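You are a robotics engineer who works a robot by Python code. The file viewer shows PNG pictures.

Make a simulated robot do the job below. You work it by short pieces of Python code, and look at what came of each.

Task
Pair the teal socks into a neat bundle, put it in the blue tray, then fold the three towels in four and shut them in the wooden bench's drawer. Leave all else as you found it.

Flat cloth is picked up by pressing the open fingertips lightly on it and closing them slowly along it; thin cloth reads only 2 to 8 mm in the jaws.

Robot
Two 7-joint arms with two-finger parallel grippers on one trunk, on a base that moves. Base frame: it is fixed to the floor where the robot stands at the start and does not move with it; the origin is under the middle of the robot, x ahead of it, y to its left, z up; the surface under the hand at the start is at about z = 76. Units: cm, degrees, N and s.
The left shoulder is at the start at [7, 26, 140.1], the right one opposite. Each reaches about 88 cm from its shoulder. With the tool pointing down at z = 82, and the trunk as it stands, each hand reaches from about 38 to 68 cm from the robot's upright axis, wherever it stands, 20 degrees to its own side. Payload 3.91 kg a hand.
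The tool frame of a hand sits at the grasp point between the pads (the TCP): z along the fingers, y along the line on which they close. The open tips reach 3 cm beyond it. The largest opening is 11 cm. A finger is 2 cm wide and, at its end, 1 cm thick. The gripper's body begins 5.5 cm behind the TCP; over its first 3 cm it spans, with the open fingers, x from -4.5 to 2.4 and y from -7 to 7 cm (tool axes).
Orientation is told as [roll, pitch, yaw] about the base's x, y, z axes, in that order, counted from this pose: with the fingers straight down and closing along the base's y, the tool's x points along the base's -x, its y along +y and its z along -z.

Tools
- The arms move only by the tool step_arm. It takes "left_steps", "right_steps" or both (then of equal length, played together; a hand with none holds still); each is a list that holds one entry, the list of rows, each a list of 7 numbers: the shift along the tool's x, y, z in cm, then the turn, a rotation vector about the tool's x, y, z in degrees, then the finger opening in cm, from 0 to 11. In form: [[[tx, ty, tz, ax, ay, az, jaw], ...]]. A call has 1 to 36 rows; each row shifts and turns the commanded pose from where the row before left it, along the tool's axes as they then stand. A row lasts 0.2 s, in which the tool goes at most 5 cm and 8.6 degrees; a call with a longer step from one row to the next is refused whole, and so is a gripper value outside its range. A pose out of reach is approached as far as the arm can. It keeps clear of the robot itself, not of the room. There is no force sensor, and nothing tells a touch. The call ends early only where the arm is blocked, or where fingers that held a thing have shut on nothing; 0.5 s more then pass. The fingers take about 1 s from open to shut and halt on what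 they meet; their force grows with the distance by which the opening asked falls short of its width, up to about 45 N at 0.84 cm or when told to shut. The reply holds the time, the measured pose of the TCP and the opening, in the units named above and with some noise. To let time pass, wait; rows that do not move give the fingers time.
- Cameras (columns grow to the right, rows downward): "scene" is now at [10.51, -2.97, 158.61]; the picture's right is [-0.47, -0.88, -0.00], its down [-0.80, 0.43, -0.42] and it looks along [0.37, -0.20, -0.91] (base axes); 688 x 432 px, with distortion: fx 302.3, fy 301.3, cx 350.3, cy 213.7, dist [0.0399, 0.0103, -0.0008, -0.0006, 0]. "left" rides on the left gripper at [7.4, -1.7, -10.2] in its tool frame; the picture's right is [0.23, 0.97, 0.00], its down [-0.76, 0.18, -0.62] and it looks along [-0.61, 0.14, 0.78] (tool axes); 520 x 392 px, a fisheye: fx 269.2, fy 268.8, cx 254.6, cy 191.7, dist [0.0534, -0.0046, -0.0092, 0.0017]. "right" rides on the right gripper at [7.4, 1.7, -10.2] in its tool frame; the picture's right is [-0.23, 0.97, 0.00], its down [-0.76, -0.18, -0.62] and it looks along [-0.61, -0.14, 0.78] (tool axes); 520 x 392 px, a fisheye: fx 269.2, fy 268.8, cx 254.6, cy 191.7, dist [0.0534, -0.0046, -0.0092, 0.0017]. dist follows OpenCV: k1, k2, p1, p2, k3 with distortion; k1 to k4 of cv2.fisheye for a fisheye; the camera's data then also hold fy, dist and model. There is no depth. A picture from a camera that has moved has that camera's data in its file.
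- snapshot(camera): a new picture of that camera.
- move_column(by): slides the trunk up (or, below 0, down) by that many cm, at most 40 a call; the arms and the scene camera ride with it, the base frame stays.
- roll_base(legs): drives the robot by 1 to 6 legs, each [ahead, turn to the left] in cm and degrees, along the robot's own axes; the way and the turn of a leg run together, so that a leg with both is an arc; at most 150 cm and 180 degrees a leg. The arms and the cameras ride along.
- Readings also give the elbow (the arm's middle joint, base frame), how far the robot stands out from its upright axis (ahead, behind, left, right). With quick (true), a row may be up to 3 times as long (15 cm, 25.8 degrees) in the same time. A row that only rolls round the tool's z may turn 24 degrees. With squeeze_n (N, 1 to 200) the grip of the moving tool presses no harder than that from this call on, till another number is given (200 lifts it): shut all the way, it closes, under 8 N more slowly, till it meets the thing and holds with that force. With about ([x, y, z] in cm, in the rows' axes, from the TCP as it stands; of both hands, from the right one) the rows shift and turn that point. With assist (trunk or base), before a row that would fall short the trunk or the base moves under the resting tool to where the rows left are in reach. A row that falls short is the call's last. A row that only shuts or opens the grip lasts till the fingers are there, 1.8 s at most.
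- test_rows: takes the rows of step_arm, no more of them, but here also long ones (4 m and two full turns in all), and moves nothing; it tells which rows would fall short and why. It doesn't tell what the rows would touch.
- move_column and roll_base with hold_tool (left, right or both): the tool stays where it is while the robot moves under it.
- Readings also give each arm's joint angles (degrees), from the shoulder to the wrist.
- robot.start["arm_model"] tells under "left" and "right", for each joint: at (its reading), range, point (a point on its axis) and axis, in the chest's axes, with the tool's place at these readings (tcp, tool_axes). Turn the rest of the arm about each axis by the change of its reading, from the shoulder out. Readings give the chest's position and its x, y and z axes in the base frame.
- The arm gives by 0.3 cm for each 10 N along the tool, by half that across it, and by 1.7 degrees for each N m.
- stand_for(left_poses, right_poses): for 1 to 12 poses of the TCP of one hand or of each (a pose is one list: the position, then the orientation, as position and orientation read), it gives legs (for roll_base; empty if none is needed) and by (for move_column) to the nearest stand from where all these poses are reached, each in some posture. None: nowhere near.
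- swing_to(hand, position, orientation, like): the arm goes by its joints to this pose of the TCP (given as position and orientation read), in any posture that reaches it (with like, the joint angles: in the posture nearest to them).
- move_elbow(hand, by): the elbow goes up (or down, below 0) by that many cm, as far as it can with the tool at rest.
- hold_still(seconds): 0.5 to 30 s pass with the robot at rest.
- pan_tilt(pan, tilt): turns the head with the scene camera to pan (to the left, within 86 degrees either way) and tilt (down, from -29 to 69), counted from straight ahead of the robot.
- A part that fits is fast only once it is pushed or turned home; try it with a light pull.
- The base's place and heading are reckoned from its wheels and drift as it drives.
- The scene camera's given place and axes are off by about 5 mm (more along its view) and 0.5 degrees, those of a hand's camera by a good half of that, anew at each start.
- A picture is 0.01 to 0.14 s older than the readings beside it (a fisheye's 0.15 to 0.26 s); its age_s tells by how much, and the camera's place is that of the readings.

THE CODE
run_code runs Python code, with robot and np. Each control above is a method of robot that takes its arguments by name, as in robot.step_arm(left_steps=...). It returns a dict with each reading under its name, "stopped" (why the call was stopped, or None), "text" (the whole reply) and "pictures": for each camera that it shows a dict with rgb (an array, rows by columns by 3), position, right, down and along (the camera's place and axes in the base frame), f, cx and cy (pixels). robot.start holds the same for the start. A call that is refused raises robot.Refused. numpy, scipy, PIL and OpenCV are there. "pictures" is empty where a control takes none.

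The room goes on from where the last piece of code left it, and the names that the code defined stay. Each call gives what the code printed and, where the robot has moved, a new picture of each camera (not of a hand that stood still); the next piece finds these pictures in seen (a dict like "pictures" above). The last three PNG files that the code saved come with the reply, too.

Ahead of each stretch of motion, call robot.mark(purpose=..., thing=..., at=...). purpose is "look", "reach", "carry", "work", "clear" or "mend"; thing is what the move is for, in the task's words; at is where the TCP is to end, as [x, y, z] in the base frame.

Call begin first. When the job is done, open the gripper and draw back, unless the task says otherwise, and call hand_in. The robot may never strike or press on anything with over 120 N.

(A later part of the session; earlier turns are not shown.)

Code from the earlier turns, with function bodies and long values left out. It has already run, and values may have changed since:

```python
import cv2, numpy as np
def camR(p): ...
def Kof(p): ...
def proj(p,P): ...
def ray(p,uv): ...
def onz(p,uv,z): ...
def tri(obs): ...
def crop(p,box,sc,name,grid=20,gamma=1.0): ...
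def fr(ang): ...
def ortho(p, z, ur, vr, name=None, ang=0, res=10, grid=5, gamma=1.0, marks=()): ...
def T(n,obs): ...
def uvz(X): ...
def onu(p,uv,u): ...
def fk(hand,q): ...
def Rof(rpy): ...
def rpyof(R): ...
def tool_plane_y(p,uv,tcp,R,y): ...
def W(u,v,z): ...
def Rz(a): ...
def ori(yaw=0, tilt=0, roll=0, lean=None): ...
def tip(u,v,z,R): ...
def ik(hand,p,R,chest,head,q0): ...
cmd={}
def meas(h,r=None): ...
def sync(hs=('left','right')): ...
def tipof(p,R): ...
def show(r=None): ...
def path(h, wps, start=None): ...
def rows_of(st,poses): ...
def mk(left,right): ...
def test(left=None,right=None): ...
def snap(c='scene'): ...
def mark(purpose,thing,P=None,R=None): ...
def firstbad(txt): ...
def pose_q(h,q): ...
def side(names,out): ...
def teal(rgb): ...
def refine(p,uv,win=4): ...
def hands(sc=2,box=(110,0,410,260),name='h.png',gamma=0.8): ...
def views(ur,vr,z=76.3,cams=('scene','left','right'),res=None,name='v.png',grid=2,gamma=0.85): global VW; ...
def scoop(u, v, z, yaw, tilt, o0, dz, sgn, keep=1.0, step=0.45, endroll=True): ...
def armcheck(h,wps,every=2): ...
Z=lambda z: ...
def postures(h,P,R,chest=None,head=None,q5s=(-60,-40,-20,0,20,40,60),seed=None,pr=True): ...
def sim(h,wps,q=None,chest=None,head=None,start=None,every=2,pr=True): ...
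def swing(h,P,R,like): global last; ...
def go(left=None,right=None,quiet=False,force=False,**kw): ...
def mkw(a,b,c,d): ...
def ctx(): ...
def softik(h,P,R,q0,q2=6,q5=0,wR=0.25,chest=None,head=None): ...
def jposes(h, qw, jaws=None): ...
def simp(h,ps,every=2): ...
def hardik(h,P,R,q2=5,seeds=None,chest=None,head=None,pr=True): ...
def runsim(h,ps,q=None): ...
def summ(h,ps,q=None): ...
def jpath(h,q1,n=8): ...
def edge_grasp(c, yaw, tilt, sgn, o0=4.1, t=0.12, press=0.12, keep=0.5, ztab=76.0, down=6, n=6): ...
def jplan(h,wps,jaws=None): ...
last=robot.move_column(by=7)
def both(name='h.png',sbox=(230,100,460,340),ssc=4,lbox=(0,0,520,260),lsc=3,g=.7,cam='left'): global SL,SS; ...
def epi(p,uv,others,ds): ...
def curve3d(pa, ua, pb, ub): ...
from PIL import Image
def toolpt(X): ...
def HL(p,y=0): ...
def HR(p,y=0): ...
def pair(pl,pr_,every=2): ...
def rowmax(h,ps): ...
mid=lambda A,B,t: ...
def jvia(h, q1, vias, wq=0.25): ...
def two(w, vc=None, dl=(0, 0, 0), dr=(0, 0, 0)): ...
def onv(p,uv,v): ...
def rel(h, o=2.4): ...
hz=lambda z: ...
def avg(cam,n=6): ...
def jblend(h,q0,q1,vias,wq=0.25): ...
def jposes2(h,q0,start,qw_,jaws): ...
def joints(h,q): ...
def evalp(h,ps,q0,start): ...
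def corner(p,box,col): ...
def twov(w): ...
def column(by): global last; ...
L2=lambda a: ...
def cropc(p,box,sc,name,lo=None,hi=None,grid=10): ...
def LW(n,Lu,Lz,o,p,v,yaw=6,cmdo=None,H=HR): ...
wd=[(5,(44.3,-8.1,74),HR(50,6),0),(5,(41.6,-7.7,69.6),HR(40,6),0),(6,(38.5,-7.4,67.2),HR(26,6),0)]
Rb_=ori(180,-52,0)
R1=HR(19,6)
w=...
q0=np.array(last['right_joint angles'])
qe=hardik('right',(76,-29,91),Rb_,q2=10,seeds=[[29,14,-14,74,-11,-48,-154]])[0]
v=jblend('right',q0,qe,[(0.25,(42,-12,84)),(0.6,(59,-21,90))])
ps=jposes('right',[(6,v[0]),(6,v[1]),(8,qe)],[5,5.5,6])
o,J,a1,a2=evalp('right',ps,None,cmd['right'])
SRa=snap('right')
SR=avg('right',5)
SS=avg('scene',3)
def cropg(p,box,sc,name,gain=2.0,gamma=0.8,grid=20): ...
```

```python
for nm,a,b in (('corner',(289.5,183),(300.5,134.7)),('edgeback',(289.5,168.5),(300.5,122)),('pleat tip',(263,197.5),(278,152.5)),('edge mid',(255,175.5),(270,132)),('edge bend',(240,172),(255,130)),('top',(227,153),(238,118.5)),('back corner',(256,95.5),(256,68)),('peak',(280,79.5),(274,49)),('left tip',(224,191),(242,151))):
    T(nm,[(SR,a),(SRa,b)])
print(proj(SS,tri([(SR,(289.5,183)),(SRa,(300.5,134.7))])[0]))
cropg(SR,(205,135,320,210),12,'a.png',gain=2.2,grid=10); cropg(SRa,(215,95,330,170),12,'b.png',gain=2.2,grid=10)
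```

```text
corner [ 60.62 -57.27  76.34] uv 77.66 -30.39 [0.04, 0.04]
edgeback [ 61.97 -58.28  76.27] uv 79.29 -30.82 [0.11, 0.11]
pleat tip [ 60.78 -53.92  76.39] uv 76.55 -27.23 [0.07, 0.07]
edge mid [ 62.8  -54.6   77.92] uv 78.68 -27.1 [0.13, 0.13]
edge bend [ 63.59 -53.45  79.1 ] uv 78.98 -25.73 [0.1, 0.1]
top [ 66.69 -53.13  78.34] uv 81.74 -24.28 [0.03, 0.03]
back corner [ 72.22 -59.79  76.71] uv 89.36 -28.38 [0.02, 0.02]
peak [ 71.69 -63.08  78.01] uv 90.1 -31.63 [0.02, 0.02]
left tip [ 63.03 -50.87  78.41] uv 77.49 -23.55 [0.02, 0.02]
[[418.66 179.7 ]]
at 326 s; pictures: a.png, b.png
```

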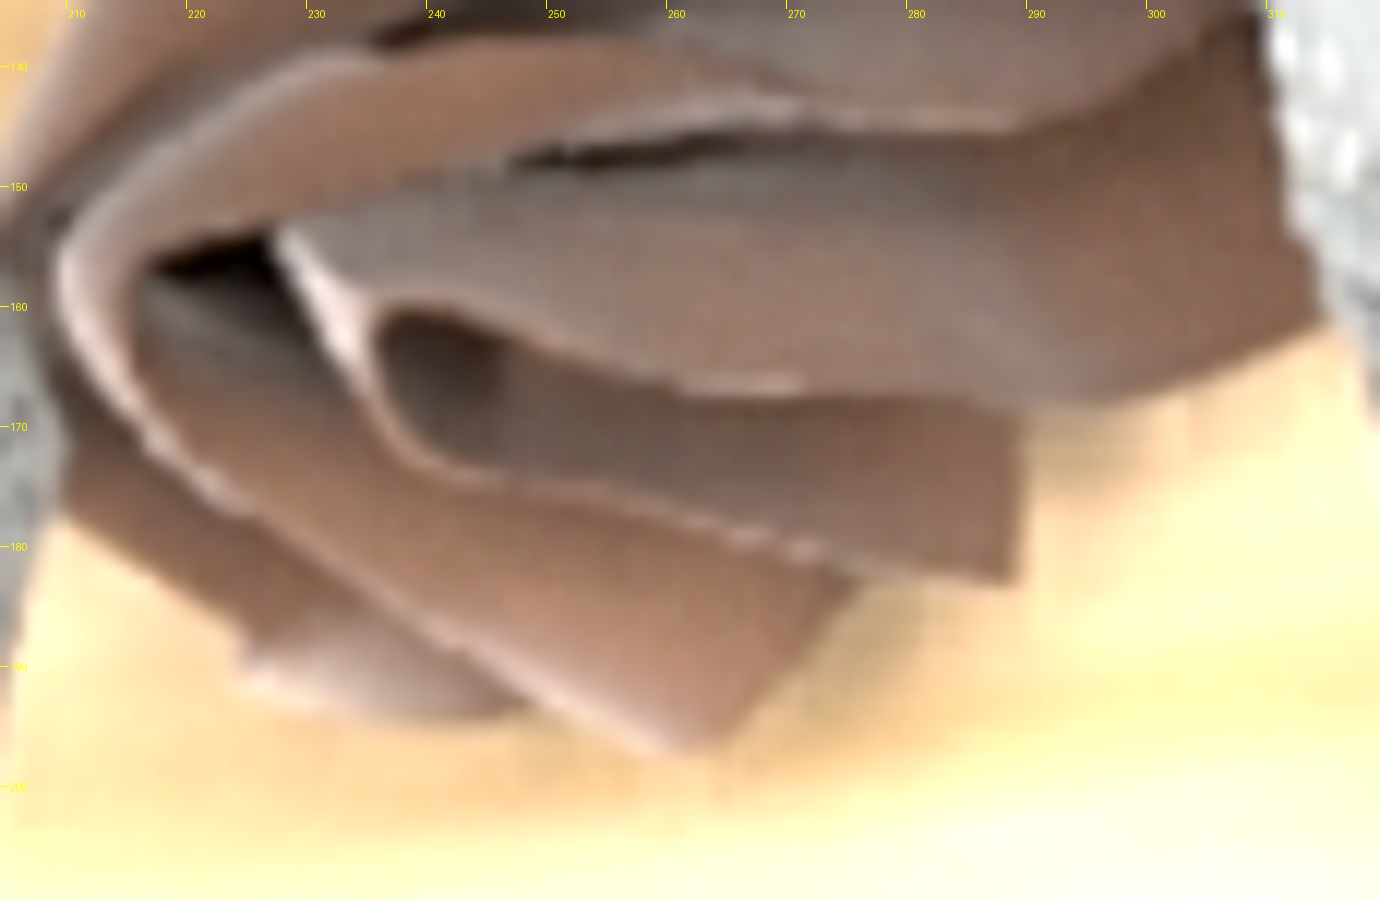

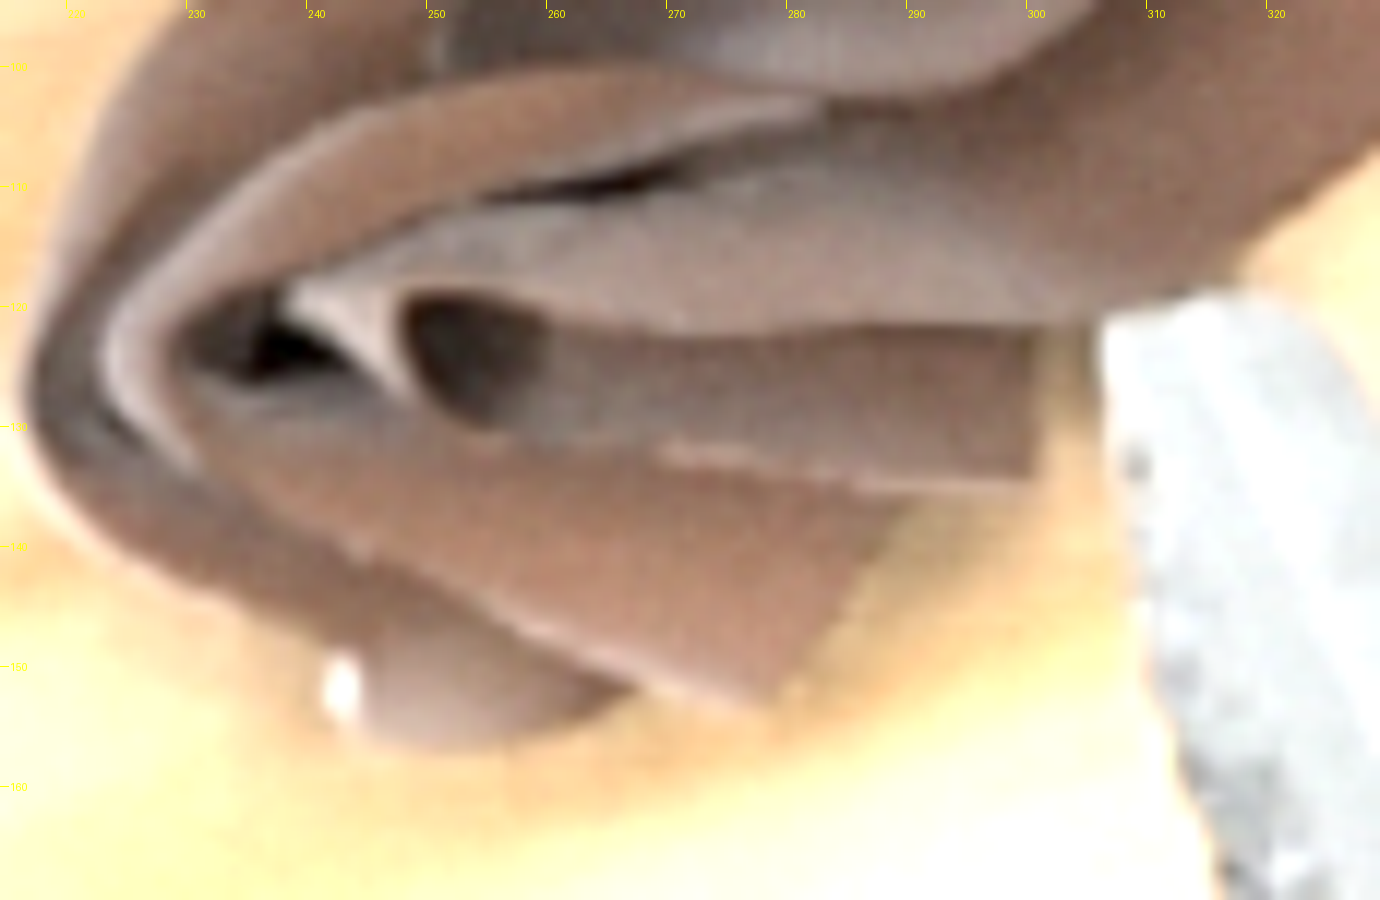

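```python
lipB=[(248,120),(252,119),(258,120),(265,121.8),(272,122.3),(285,121.7),(300,121.7),(306,121)]
for px in [(240,160),(250,163.5),(258,166),(265,166.8),(275,167.5),(289.5,168.5),(297,168),(305,165.5)]:
    best=None
    for z in np.arange(76,82,0.05):
        X=onz(SR,px,z)[0]; q=proj(SRa,X)[0]; L=np.array(lipB,float); y=np.interp(q[0],L[:,0],L[:,1]); e=abs(q[1]-y)
        if best is None or e<best[0]: best=(e,X,q)
    print(px,uvz(best[1]).round(1),best[2].round(0),proj(SS,best[1]).round(0))
ch,hd=ctx()
for dz in (0,-5,-8,-11):
  for p_ in (40,50):
    print(dz,p_,end=''); r=hardik('right',(79,-30,76.7),ori(165,-p_,0),q2=10,chest=ch+Z(dz),seeds=[[40,14,-24,44,-11,-30,-130]]); 
    if not r: print()
```

```text
(240, 160) [ 80.1 -25.9  79.6] [251. 119.] [[405. 169.]]
(250, 163.5) [ 79.7 -26.8  79.2] [261. 121.] [[408. 170.]]
(258, 166) [ 79.4 -27.5  78.8] [269. 122.] [[410. 171.]]
(265, 166.8) [ 79.3 -28.2  78.3] [275. 122.] [[412. 172.]]
(275, 167.5) [ 79.2 -29.2  77.8] [285. 122.] [[415. 174.]]
(289.5, 168.5) [ 79.2 -30.7  76.6] [299. 122.] [[419. 176.]]
(297, 168) [ 79.3 -31.6  76. ] [306. 121.] [[421. 176.]]
(305, 165.5) [ 79.4 -32.5  76. ] [312. 117.] [[423. 176.]]
0 40
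0 50
-5 40   [  44.    6.  -22.   37.    2.  -42. -148.] elb [ 36. -29. 103.] j5 [ 58. -27.  95.] j6 [ 65. -26.  94.]
-5 50   [  39.    6.  -24.   41.   11.  -33. -151.] elb [ 33. -29. 100.] j5 [ 55. -26.  92.] j6 [ 63. -26.  91.]
-8 40   [  42.    7.  -20.   46.    2.  -49. -150.] elb [ 35. -30.  99.] j5 [ 58. -27.  94.] j6 [ 65. -26.  94.]
-8 50   [  37.    7.  -23.   50.   11.  -40. -154.] elb [ 33. -30.  97.] j5 [ 55. -26.  91.] j6 [ 63. -26.  91.]
-11 40   [  41.    8.  -19.   53.    1.  -55. -151.] elb [ 35. -30.  96.] j5 [ 58. -27.  93.] j6 [ 65. -26.  94.]
-11 50   [  36.    8.  -21.   57.   11.  -46. -156.] elb [ 32. -30.  93.] j5 [ 55. -26.  90.] j6 [ 63. -26.  91.]
at 326 s; pictures: none, as the robot has not moved
```

```python
mark('reach','brown towel, front corner',(78.9,-30,77),ori(165,-54,0))
last=robot.move_column(by=-8,hold_tool='left'); print(last['stopped']); sync(); show()
pb=54; fw=np.array([np.cos(np.radians(-15)),np.sin(np.radians(-15))]); lf=np.array([-fw[1],fw[0]])
Cb=np.array([77.66,-30.39])
cc=Cb+0.5*fw+0.65*lf          # centre of the contact line
ct=cc+np.cos(np.radians(pb))*fw
d,c=edge_grasp(ct,165,-pb,1,o0=3.0,t=0.12,press=0.2,keep=0.0,down=4,n=6)
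print(d[0][1].round(2),uvz(d[0][2][:,1]).round(3),uvz(d[0][2][:,2]).round(2))
zt=uvz(d[0][2][:,2])
w=[(5,d[0][1]-4.5*zt,d[0][2],3.0),(4,d[0][1]-1.6*zt,d[0][2],3.0)]
o,J,a1,a2=evalp('right',path('right',w+d),None,cmd['right']); print('  ',o[:,7].max().round(2),J[:,3,1].min().round(1),a1.round(1),a2.round(1),o[-1,:7].round(0))
go(right=w); SR1=avg('right',4)
def overlay(p,box,sc,name,pts,gain=2.0):
    cropg(p,box,sc,name,gain=gain,grid=10); im=Image.open(name).convert('RGB'); from PIL import ImageDraw; dr=ImageDraw.Draw(im)
    for X,col in pts:
        x,y=(proj(p,X)[0]+0.5-np.array(box[:2]))*sc; dr.ellipse([x-4,y-4,x+4,y+4],outline=col,width=2)
    im.save(name)
def padpts(P,R,o,col):
    t=W(*P); return [(t+R[:,0]*sx+R[:,1]*sy*o/2,col) for sx in (-1,1) for sy in (-1,1)]
overlay(SR1,(190,90,330,210),9,'a.png',padpts(d[0][1],d[0][2],3.0,'yellow')+padpts(tipof(*meas('right')),meas('right')[1],last['right_width'],'cyan')+[(W(77.66,-30.39,76.34),'red')])
```

```text
None
t 327.3 stopped None base [0.61, -0.04, -22.1] chest 125.0
  left tip [41.09 27.95 93.68] cmd [41.09 27.95 93.68] rpy [  0.2 -84.9 -75.1] w 4.2 q [20.4, 74.6, -61.5, 106.2, -1.4, 45.5, 46.6] elb [ 13.  62. 114.]
  right tip [ 76.1  -28.86  83.16] cmd [ 76.1  -28.86  83.16] rpy [   0.4   52.  -179.5] w 6.08 q [36.4, 25.9, -36.7, 74.5, -14.6, -45.3, -126.9] elb [ 30. -41.  98.]
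[ 78.88 -30.04  76.7 ] [-0.23 -0.97 -0.02] [ 0.79 -0.18 -0.59]
   0.0 -40.5 1.0 3.4 [  40.   17.  -46.   52.    6.  -38. -127.]
t 329.4 stopped None base [0.61, -0.04, -22.1] chest 125.04
  left tip [41.06 27.95 93.63] cmd [41.09 27.95 93.68] rpy [ -0.  -84.9 -75. ] w 4.2 q [20.3, 74.5, -61.5, 106.1, -1.4, 45.6, 46.5] elb [ 13.  62. 114.]
  right tip [ 77.52 -29.7   77.62] cmd [ 77.61 -29.76  77.64] rpy [ -1.9  53.9 165.2] w 2.97 q [38.0, 19.2, -46.0, 59.6, 6.6, -42.7, -126.5] elb [ 32. -36.  98.]
at 329 s; pictures: scene, right, a.png
```

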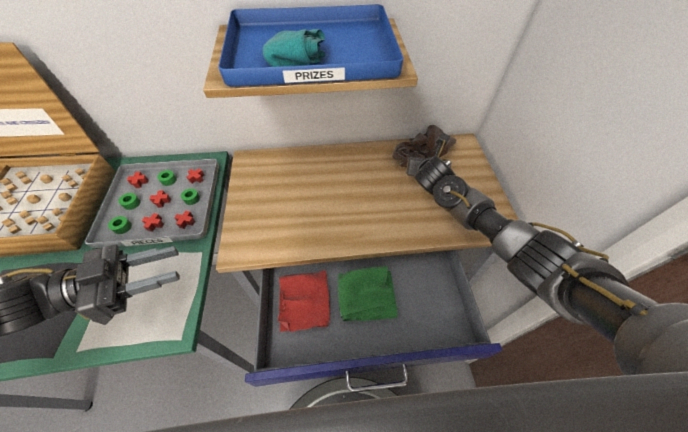

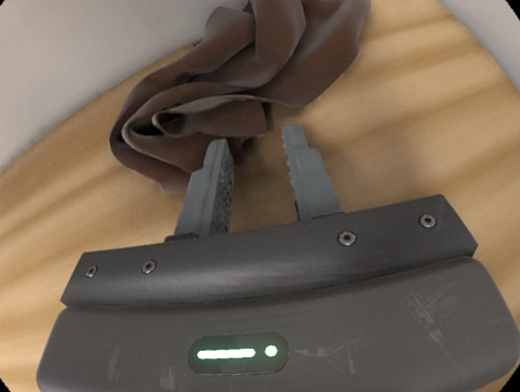

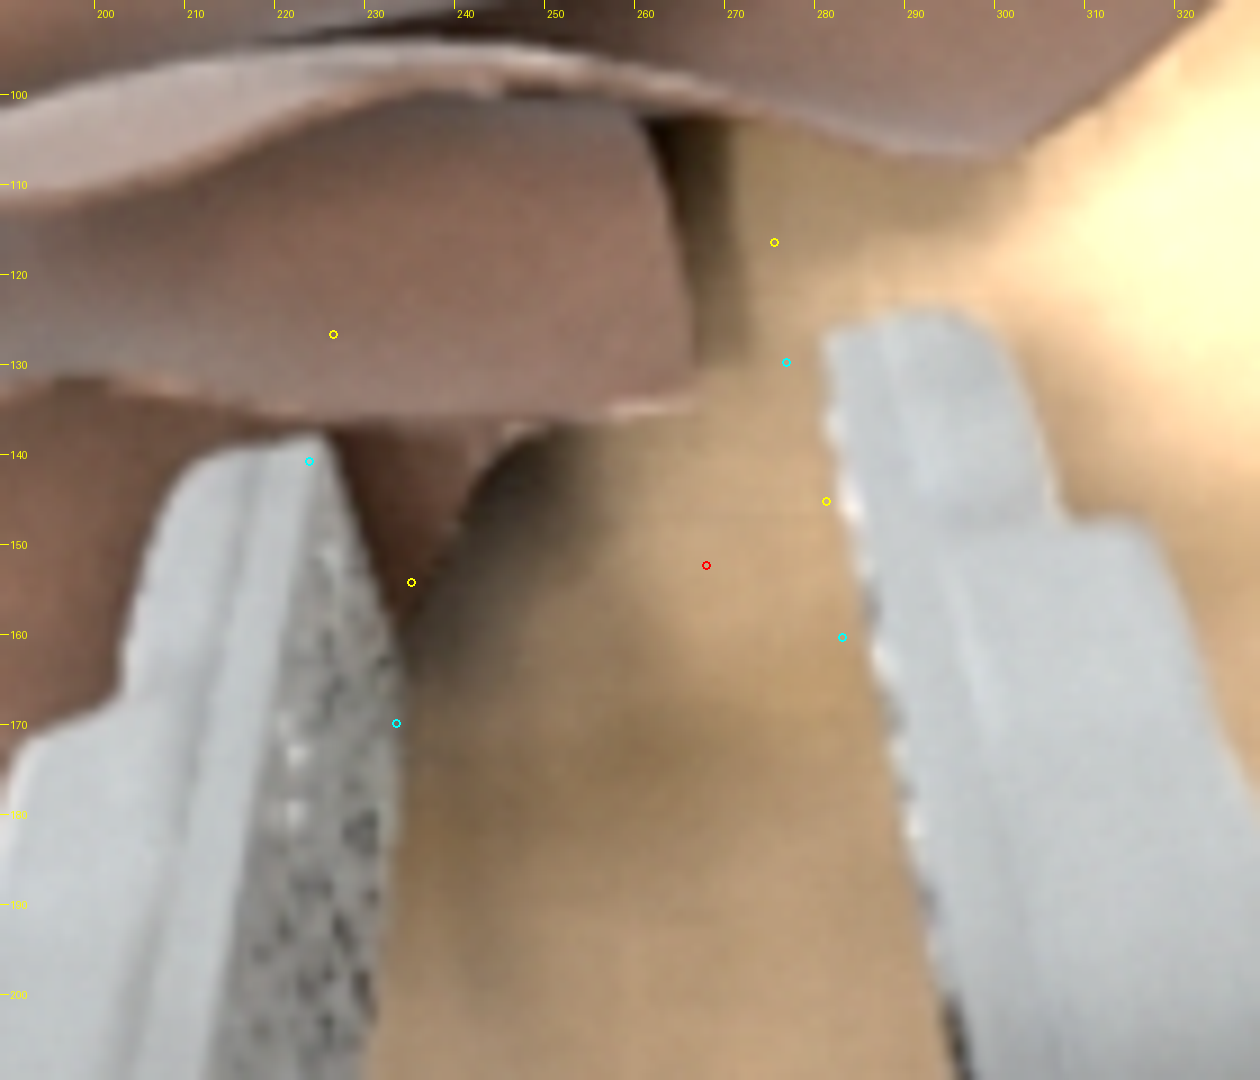

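```python
SS=avg('scene',4)
print(T('corner',[(SR,(289.5,183)),(SR1,(266.5,134.5))]))
for nm,X in (('corner',W(77.66,-30.39,76.34)),('top',W(81.74,-24.28,78.34)),('back',W(89.36,-28.38,76.71)),('lefttip',W(77.49,-23.55,78.41)),('pleat',W(76.55,-27.23,76.39))): print(nm,proj(SR1,X).round(0),proj(SS,X).round(0))
cropg(SR1,(90,0,380,220),5,'a.png',gain=1.8)
print(uvz(onz(SR1,[(266.5,134.5),(264,110)],76.5)).round(2))
```

```text
corner [ 59.47 -56.95  80.81] uv 76.48 -30.52 [0.07, 0.07]
[ 59.47 -56.95  80.81]
corner [[268. 152.]] [[423. 163.]]
top [[151. 128.]] [[402. 150.]]
back [[191.  44.]] [[409. 137.]]
lefttip [[154. 191.]] [[403. 160.]]
pleat [[226. 189.]] [[414. 166.]]
[[ 78.74 -30.75  76.5 ]
 [ 80.46 -31.27  76.5 ]]
at 329 s; pictures: a.png
```

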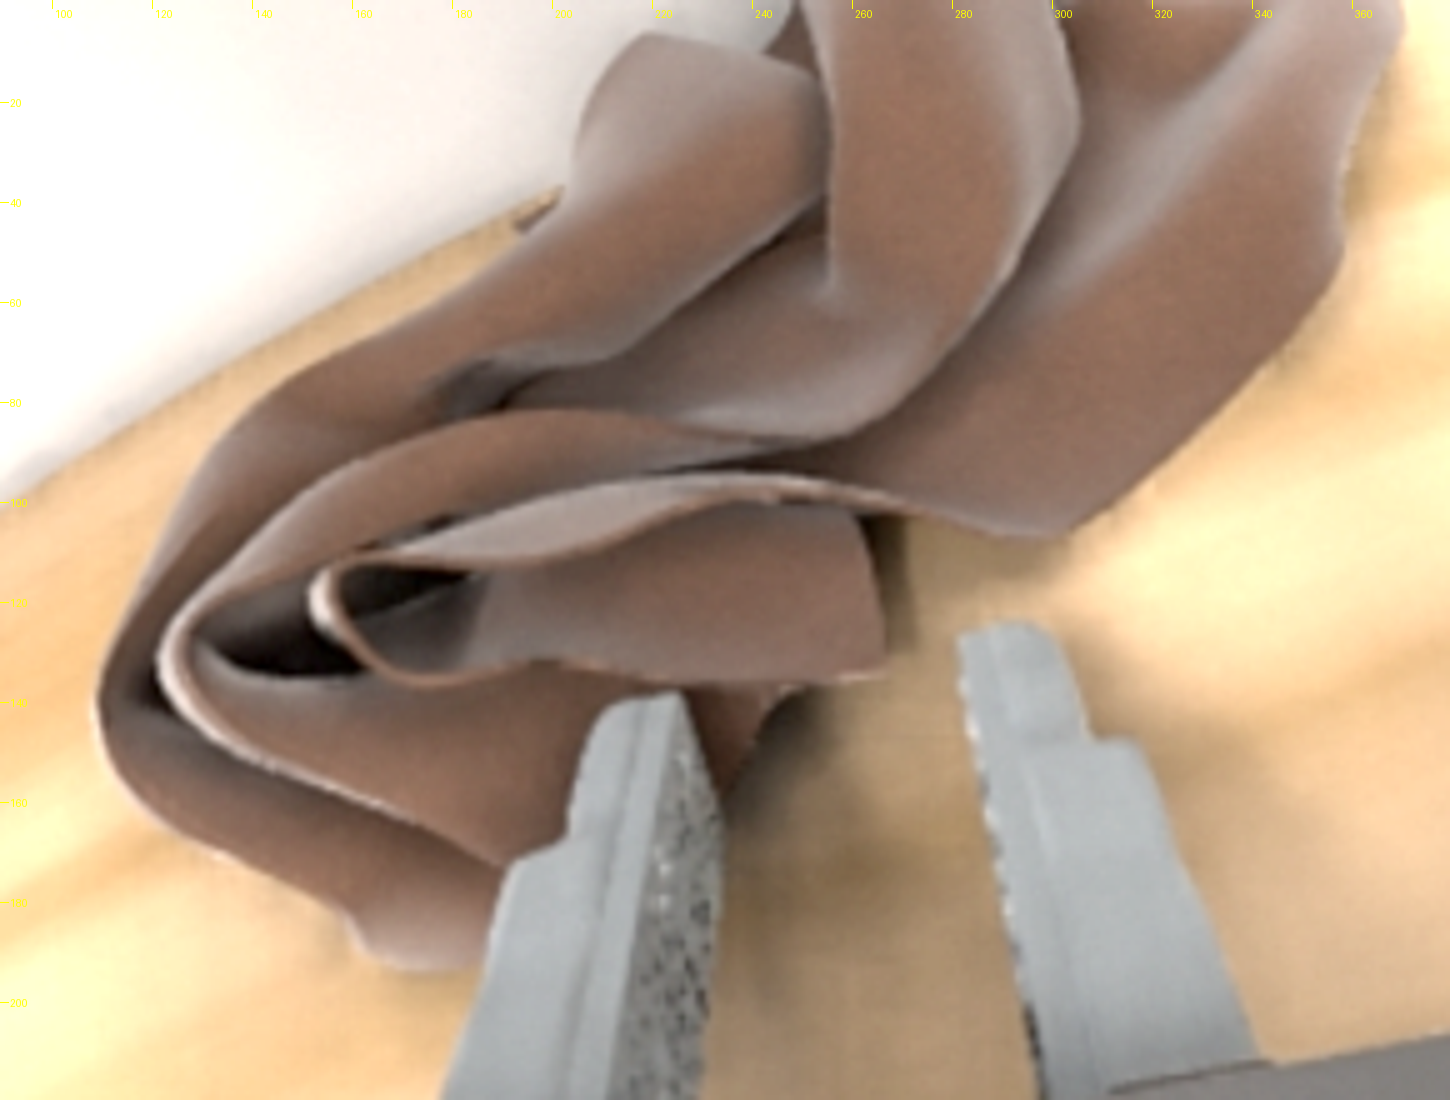

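```python
Rq=d[0][2]
go(right=[(3,(77.5,-29.9,79.2),Rq,3.0),(3,(78.6,-30.25,79.5),Rq,3.0)]); SR2=avg('right',4)
cropg(SR2,(130,60,350,220),6,'a.png',gain=1.8,grid=10)
```

```text
t 331.2 stopped None base [0.61, -0.04, -22.1] chest 125.04
  left tip [41.07 27.97 93.61] cmd [41.09 27.95 93.68] rpy [ -0.1 -84.9 -74.9] w 4.2 q [20.3, 74.5, -61.6, 106.1, -1.4, 45.6, 46.5] elb [ 13.  62. 114.]
  right tip [ 78.52 -30.23  79.47] cmd [ 78.6  -30.25  79.5 ] rpy [ -1.9  53.8 165.3] w 2.97 q [39.5, 19.8, -44.7, 60.2, 4.1, -44.0, -126.1] elb [ 32. -37.  98.]
at 331 s; pictures: scene, right, a.png
```

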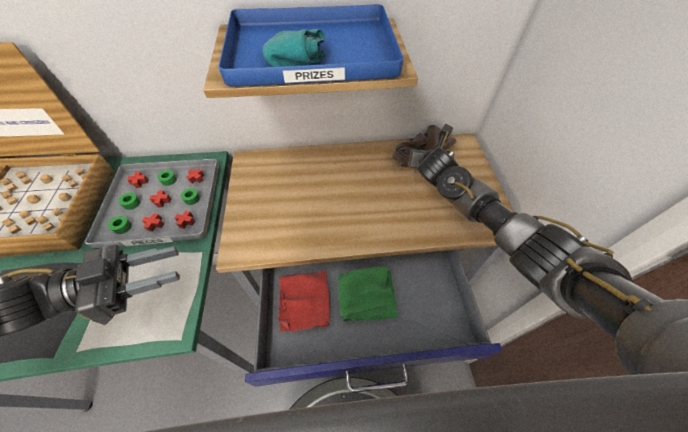

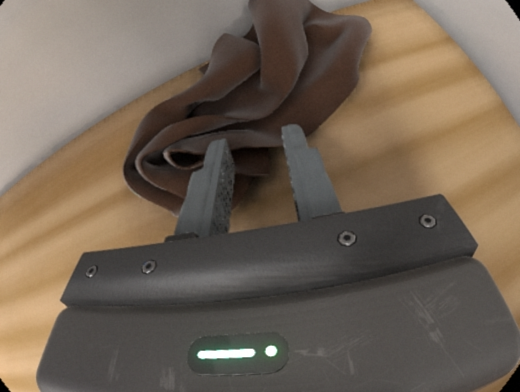

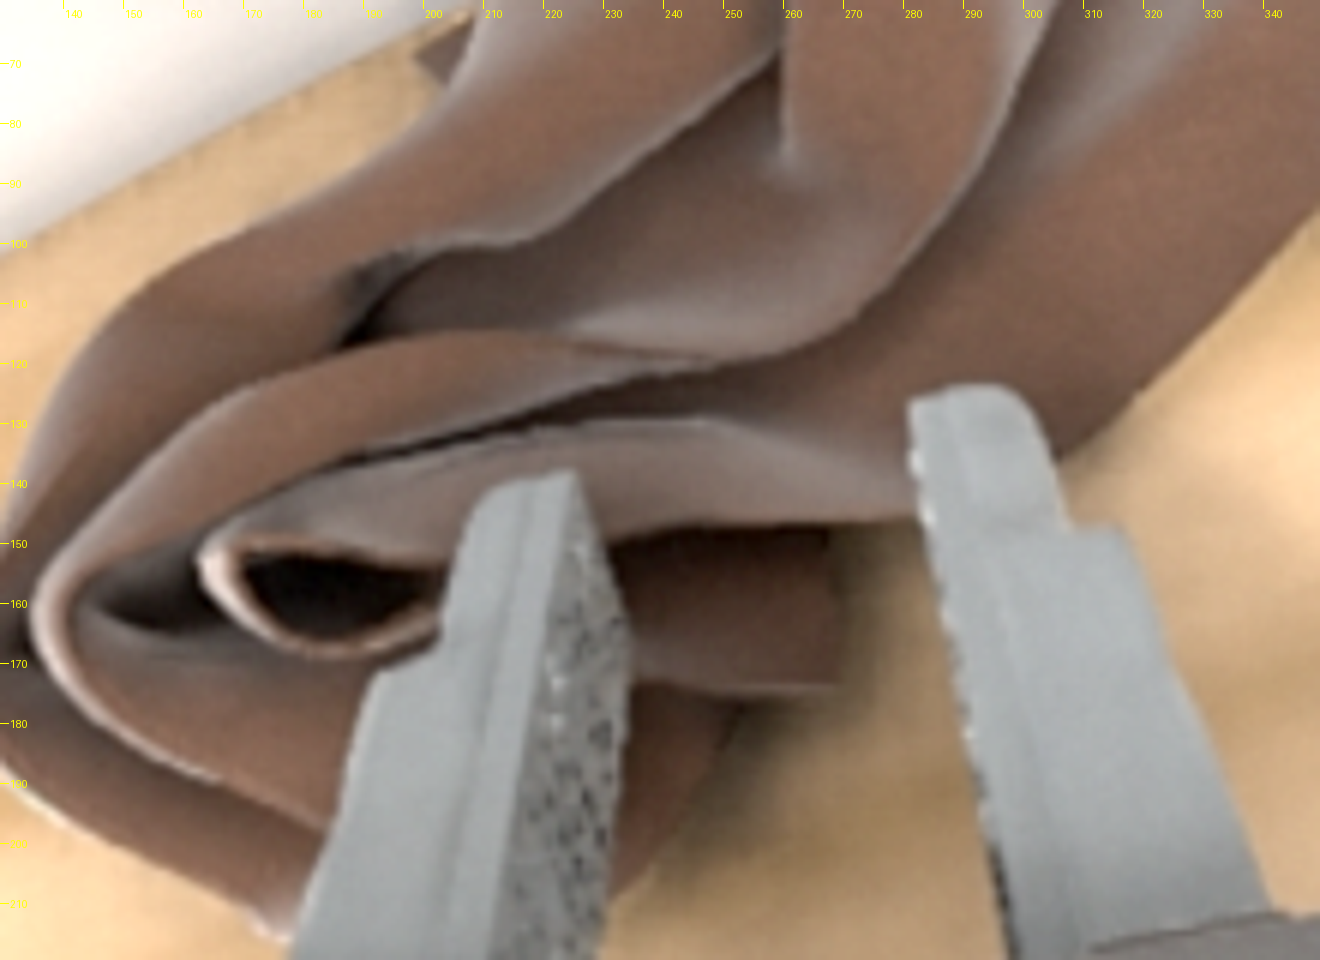

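```python
for z in (76.3,76.8): print(z,uvz(onz(SR2,[(269,174),(268,148),(253,177),(233,207)],z)).round(2).tolist())
for z in (77,77.5,78,78.5): print(z,uvz(onz(SR2,[(235,173),(235,148),(250,147)],z)).round(2).tolist())
print(T('c',[(SR,(289.5,183)),(SR2,(269,174))])); print(T('c',[(SRa,(300.5,134.7)),(SR2,(269,174))]))
```

```text
76.3 [[78.01, -30.43, 76.3], [79.79, -31.08, 76.3], [78.27, -29.37, 76.3], [76.88, -27.38, 76.3]]
76.8 [[77.83, -30.44, 76.8], [79.56, -31.07, 76.8], [78.08, -29.41, 76.8], [76.74, -27.48, 76.8]]
77 [[78.77, -28.42, 77.0], [80.46, -29.02, 77.0], [80.07, -29.99, 77.0]]
77.5 [[78.56, -28.49, 77.5], [80.2, -29.08, 77.5], [79.81, -30.01, 77.5]]
78 [[78.34, -28.56, 78.0], [79.93, -29.13, 78.0], [79.56, -30.04, 78.0]]
78.5 [[78.13, -28.64, 78.5], [79.67, -29.18, 78.5], [79.31, -30.06, 78.5]]
c [ 59.79 -57.02  79.65] uv 76.79 -30.47 [0.02, 0.02]
[ 59.79 -57.02  79.65]
c [ 61.81 -57.77  73.67] uv 78.95 -30.41 [0.03, 0.03]
[ 61.81 -57.77  73.67]
at 331 s; pictures: none, as the robot has not moved
```

```python
Cb=np.array([77.9,-30.43]); cc=Cb+0.6*fw+0.5*lf; ct=cc+np.cos(np.radians(pb))*fw
d,c=edge_grasp(ct,165,-pb,1,o0=3.0,t=0.2,press=0.2,keep=0.3,down=5,n=6); print(d[0][1])
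go(right=d); SR3=avg('right',2)
cropg(SR3,(170,70,340,210),7,'a.png',gain=1.8,grid=10)
```

```text
[ 79.18 -30.25  76.75]
t 332.7 stopped None base [0.61, -0.04, -22.2] chest 125.05
  left tip [41.01 27.97 93.63] cmd [41.09 27.95 93.68] rpy [  0.5 -84.9 -75.4] w 4.2 q [20.3, 74.4, -61.6, 106.0, -1.4, 45.6, 46.5] elb [ 13.  62. 114.]
  right tip [ 79.07 -30.25  77.03] cmd [ 79.18 -30.25  76.75] rpy [ -3.4  54.2 164.5] w 2.97 q [40.3, 17.6, -45.8, 52.5, 4.9, -37.4, -125.4] elb [ 33. -35.  98.]
at 333 s; pictures: scene, right, a.png
```

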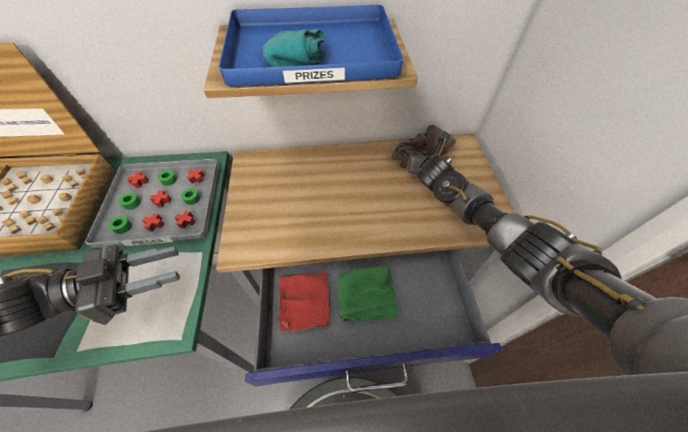

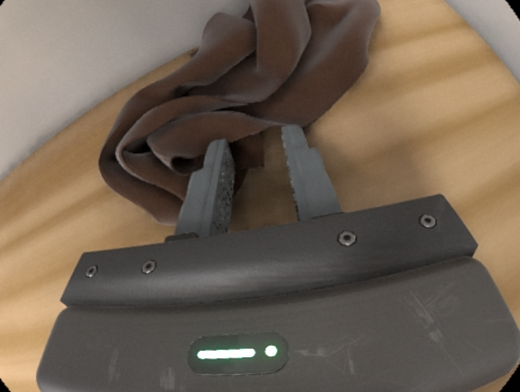

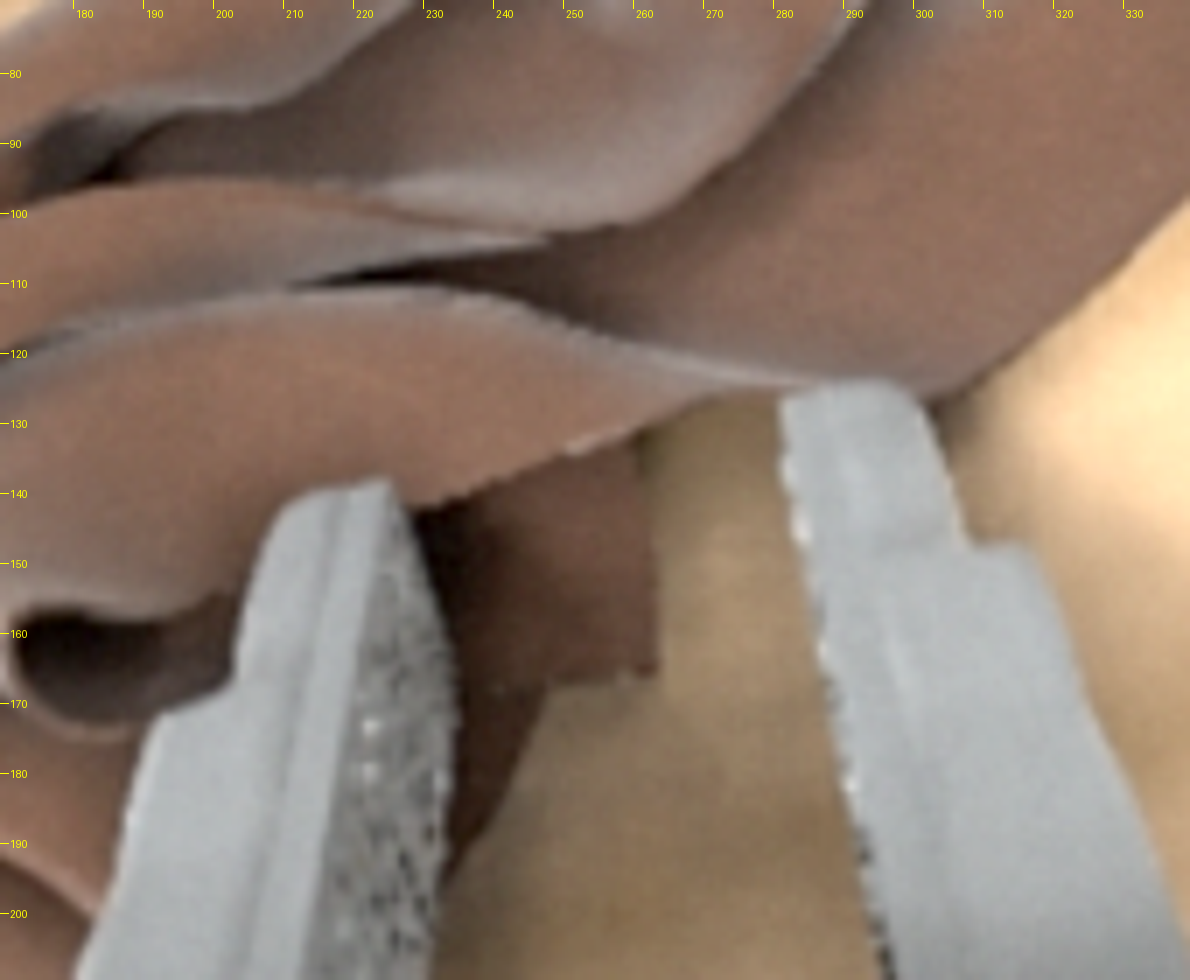

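```python
show()
print(c)
```

```text
t 332.7 stopped None base [0.61, -0.04, -22.2] chest 125.05
  left tip [41.01 27.97 93.63] cmd [41.09 27.95 93.68] rpy [  0.5 -84.9 -75.4] w 4.2 q [20.3, 74.4, -61.6, 106.0, -1.4, 45.6, 46.5] elb [ 13.  62. 114.]
  right tip [ 79.07 -30.25  77.03] cmd [ 79.18 -30.25  76.75] rpy [ -3.4  54.2 164.5] w 2.97 q [40.3, 17.6, -45.8, 52.5, 4.9, -37.4, -125.4] elb [ 33. -35.  98.]
[(3, array([ 79.21, -30.12,  76.75]), array([[ 0.47, -0.55,  0.69],
       [-0.35, -0.83, -0.43],
       [ 0.81, -0.04, -0.59]]), 2.1), (3, array([ 79.25, -29.99,  76.76]), array([[ 0.47, -0.54,  0.7 ],
       [-0.35, -0.84, -0.41],
       [ 0.81, -0.05, -0.59]]), 1.2), (2, array([ 79.28, -29.88,  76.76]), array([[ 0.47, -0.54,  0.7 ],
       [-0.35, -0.84, -0.41],
       [ 0.81, -0.05, -0.59]]), 0.0), (1, None, None, 0.0)]
at 333 s; pictures: none, as the robot has not moved
```

```python
SR=avg('right',4); SS=avg('scene',4)
crop(SR,(120,60,420,300),4,'a.png',gamma=0.7)
crop(SS,(250,40,520,220),4,'b.png',gamma=0.7)
```

```text
at 333 s; pictures: a.png, b.png
```

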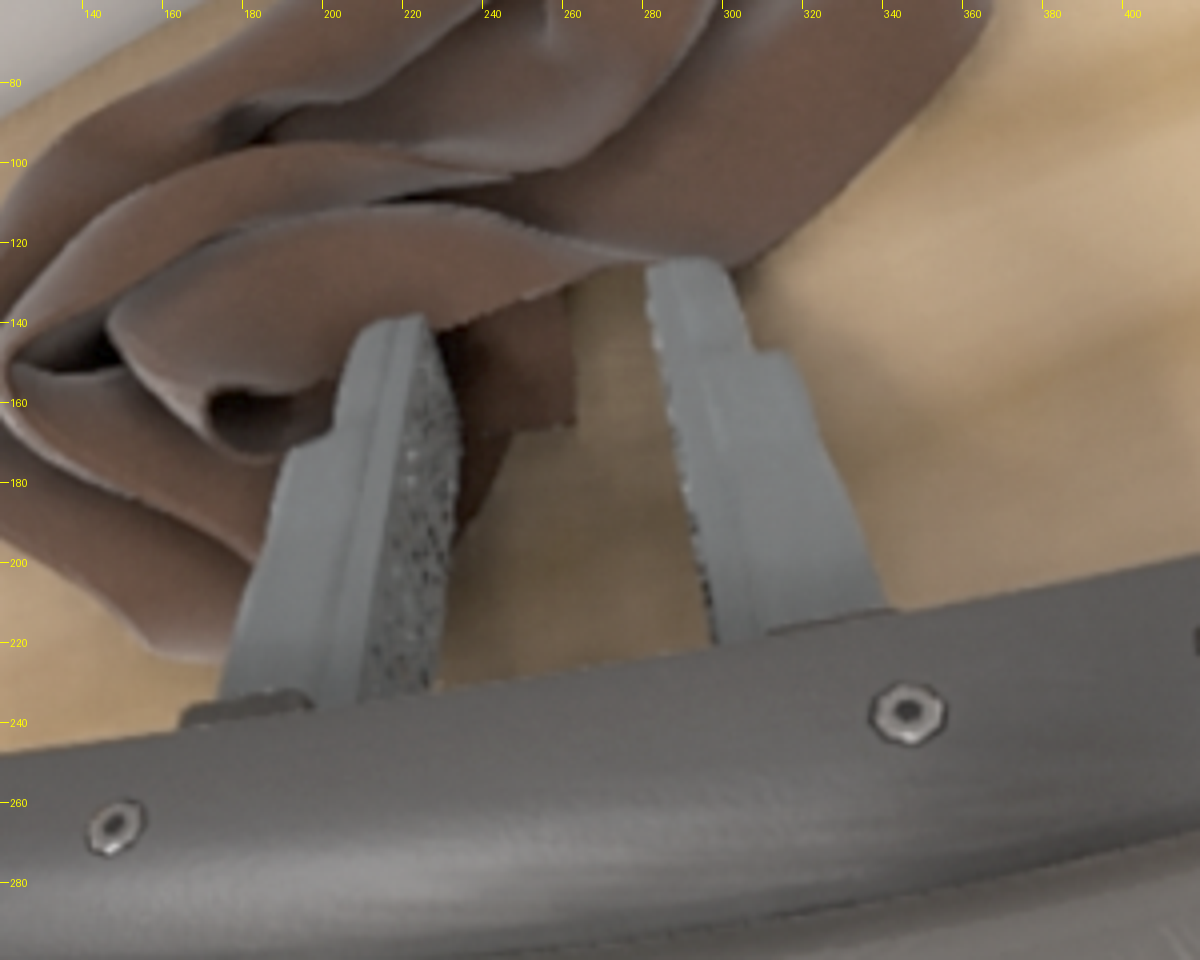

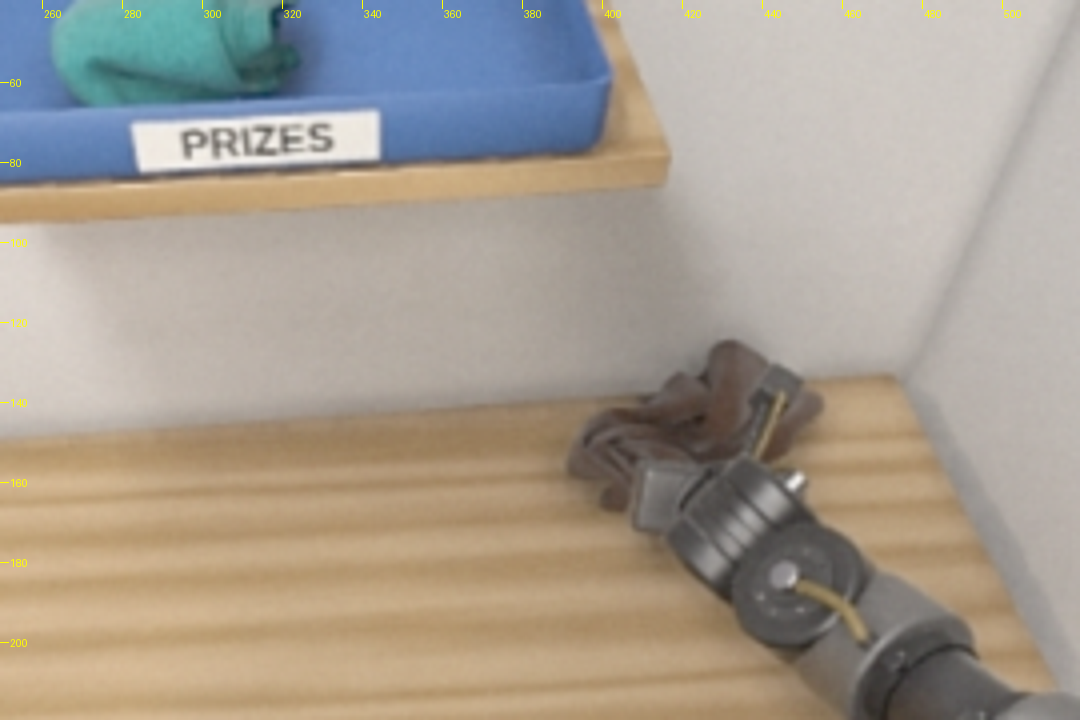

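```python
mark('reach','brown towel',(79.28,-29.88,76.76),c[2][2])
r=go(right=c)
SR=avg('right',4)
crop(SR,(120,60,420,300),4,'a.png',gamma=0.7)
```

```text
t 339.8 stopped None base [0.61, -0.04, -22.1] chest 125.04
  left tip [41.01 27.97 93.64] cmd [41.09 27.95 93.68] rpy [  0.5 -84.9 -75.4] w 4.2 q [20.3, 74.4, -61.6, 106.1, -1.4, 45.6, 46.5] elb [ 13.  62. 114.]
  right tip [ 79.21 -29.89  77.04] cmd [ 79.28 -29.88  76.76] rpy [ -5.7  54.2 164.3] w 0.87 q [40.2, 18.1, -45.0, 52.6, 2.8, -35.3, -124.8] elb [ 33. -36.  98.]
at 340 s; pictures: scene, right, a.png
```

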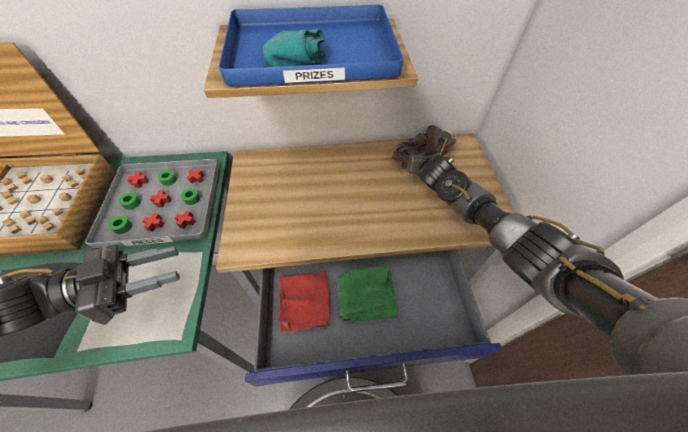

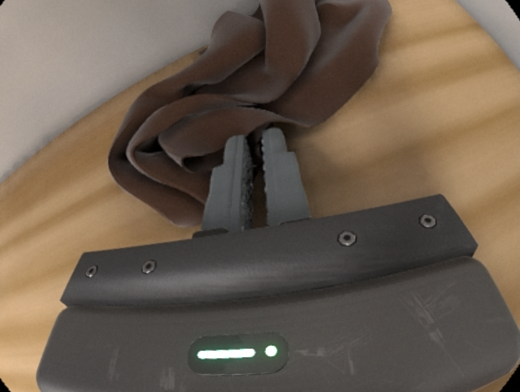

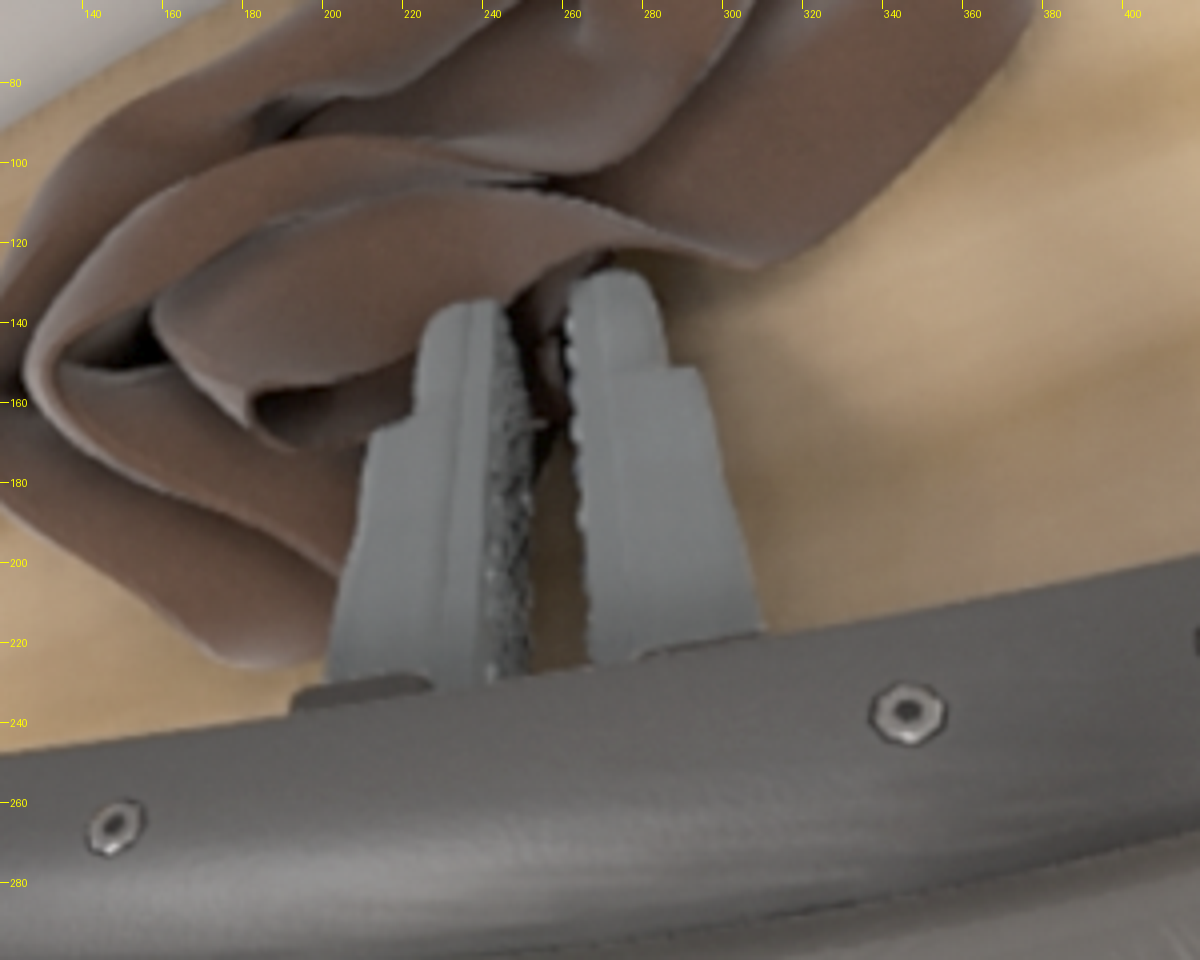

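```python
mark('carry','brown towel',(79.28,-29.88,88.4),cmd['right'][1])
column(11.6)
SR=avg('right',4); SS=avg('scene',4); SL=avg('left',4)
crop(SR,(120,20,420,260),4,'a.png',gamma=0.6)
crop(SS,(340,100,520,240),6,'b.png',gamma=0.6)
Image.fromarray(SL['rgb']).resize((1040,784)).save('c.png')
```

```text
the held thing left the tool; the commanded pose is now the measured one
t 341.0 stopped the held thing left the tool; the commanded pose is now the measured one base [0.6, -0.04, -22.1] chest 128.0
  left tip [41.22 28.05 97.08] cmd [41.09 27.95 96.64] rpy [ -1.1 -84.9 -73.8] w 4.2 q [20.1, 75.0, -60.8, 106.9, -1.4, 45.2, 47.0] elb [ 13.  62. 117.]
  right tip [ 79.28 -29.86  80.25] cmd [ 79.28 -29.88  79.72] rpy [ -5.3  53.9 164.6] w 0.0 q [39.6, 18.1, -43.4, 53.9, 2.6, -36.4, -126.2] elb [ 33. -36. 101.]
at 341 s; pictures: scene, right, left, a.png, b.png, c.png
```

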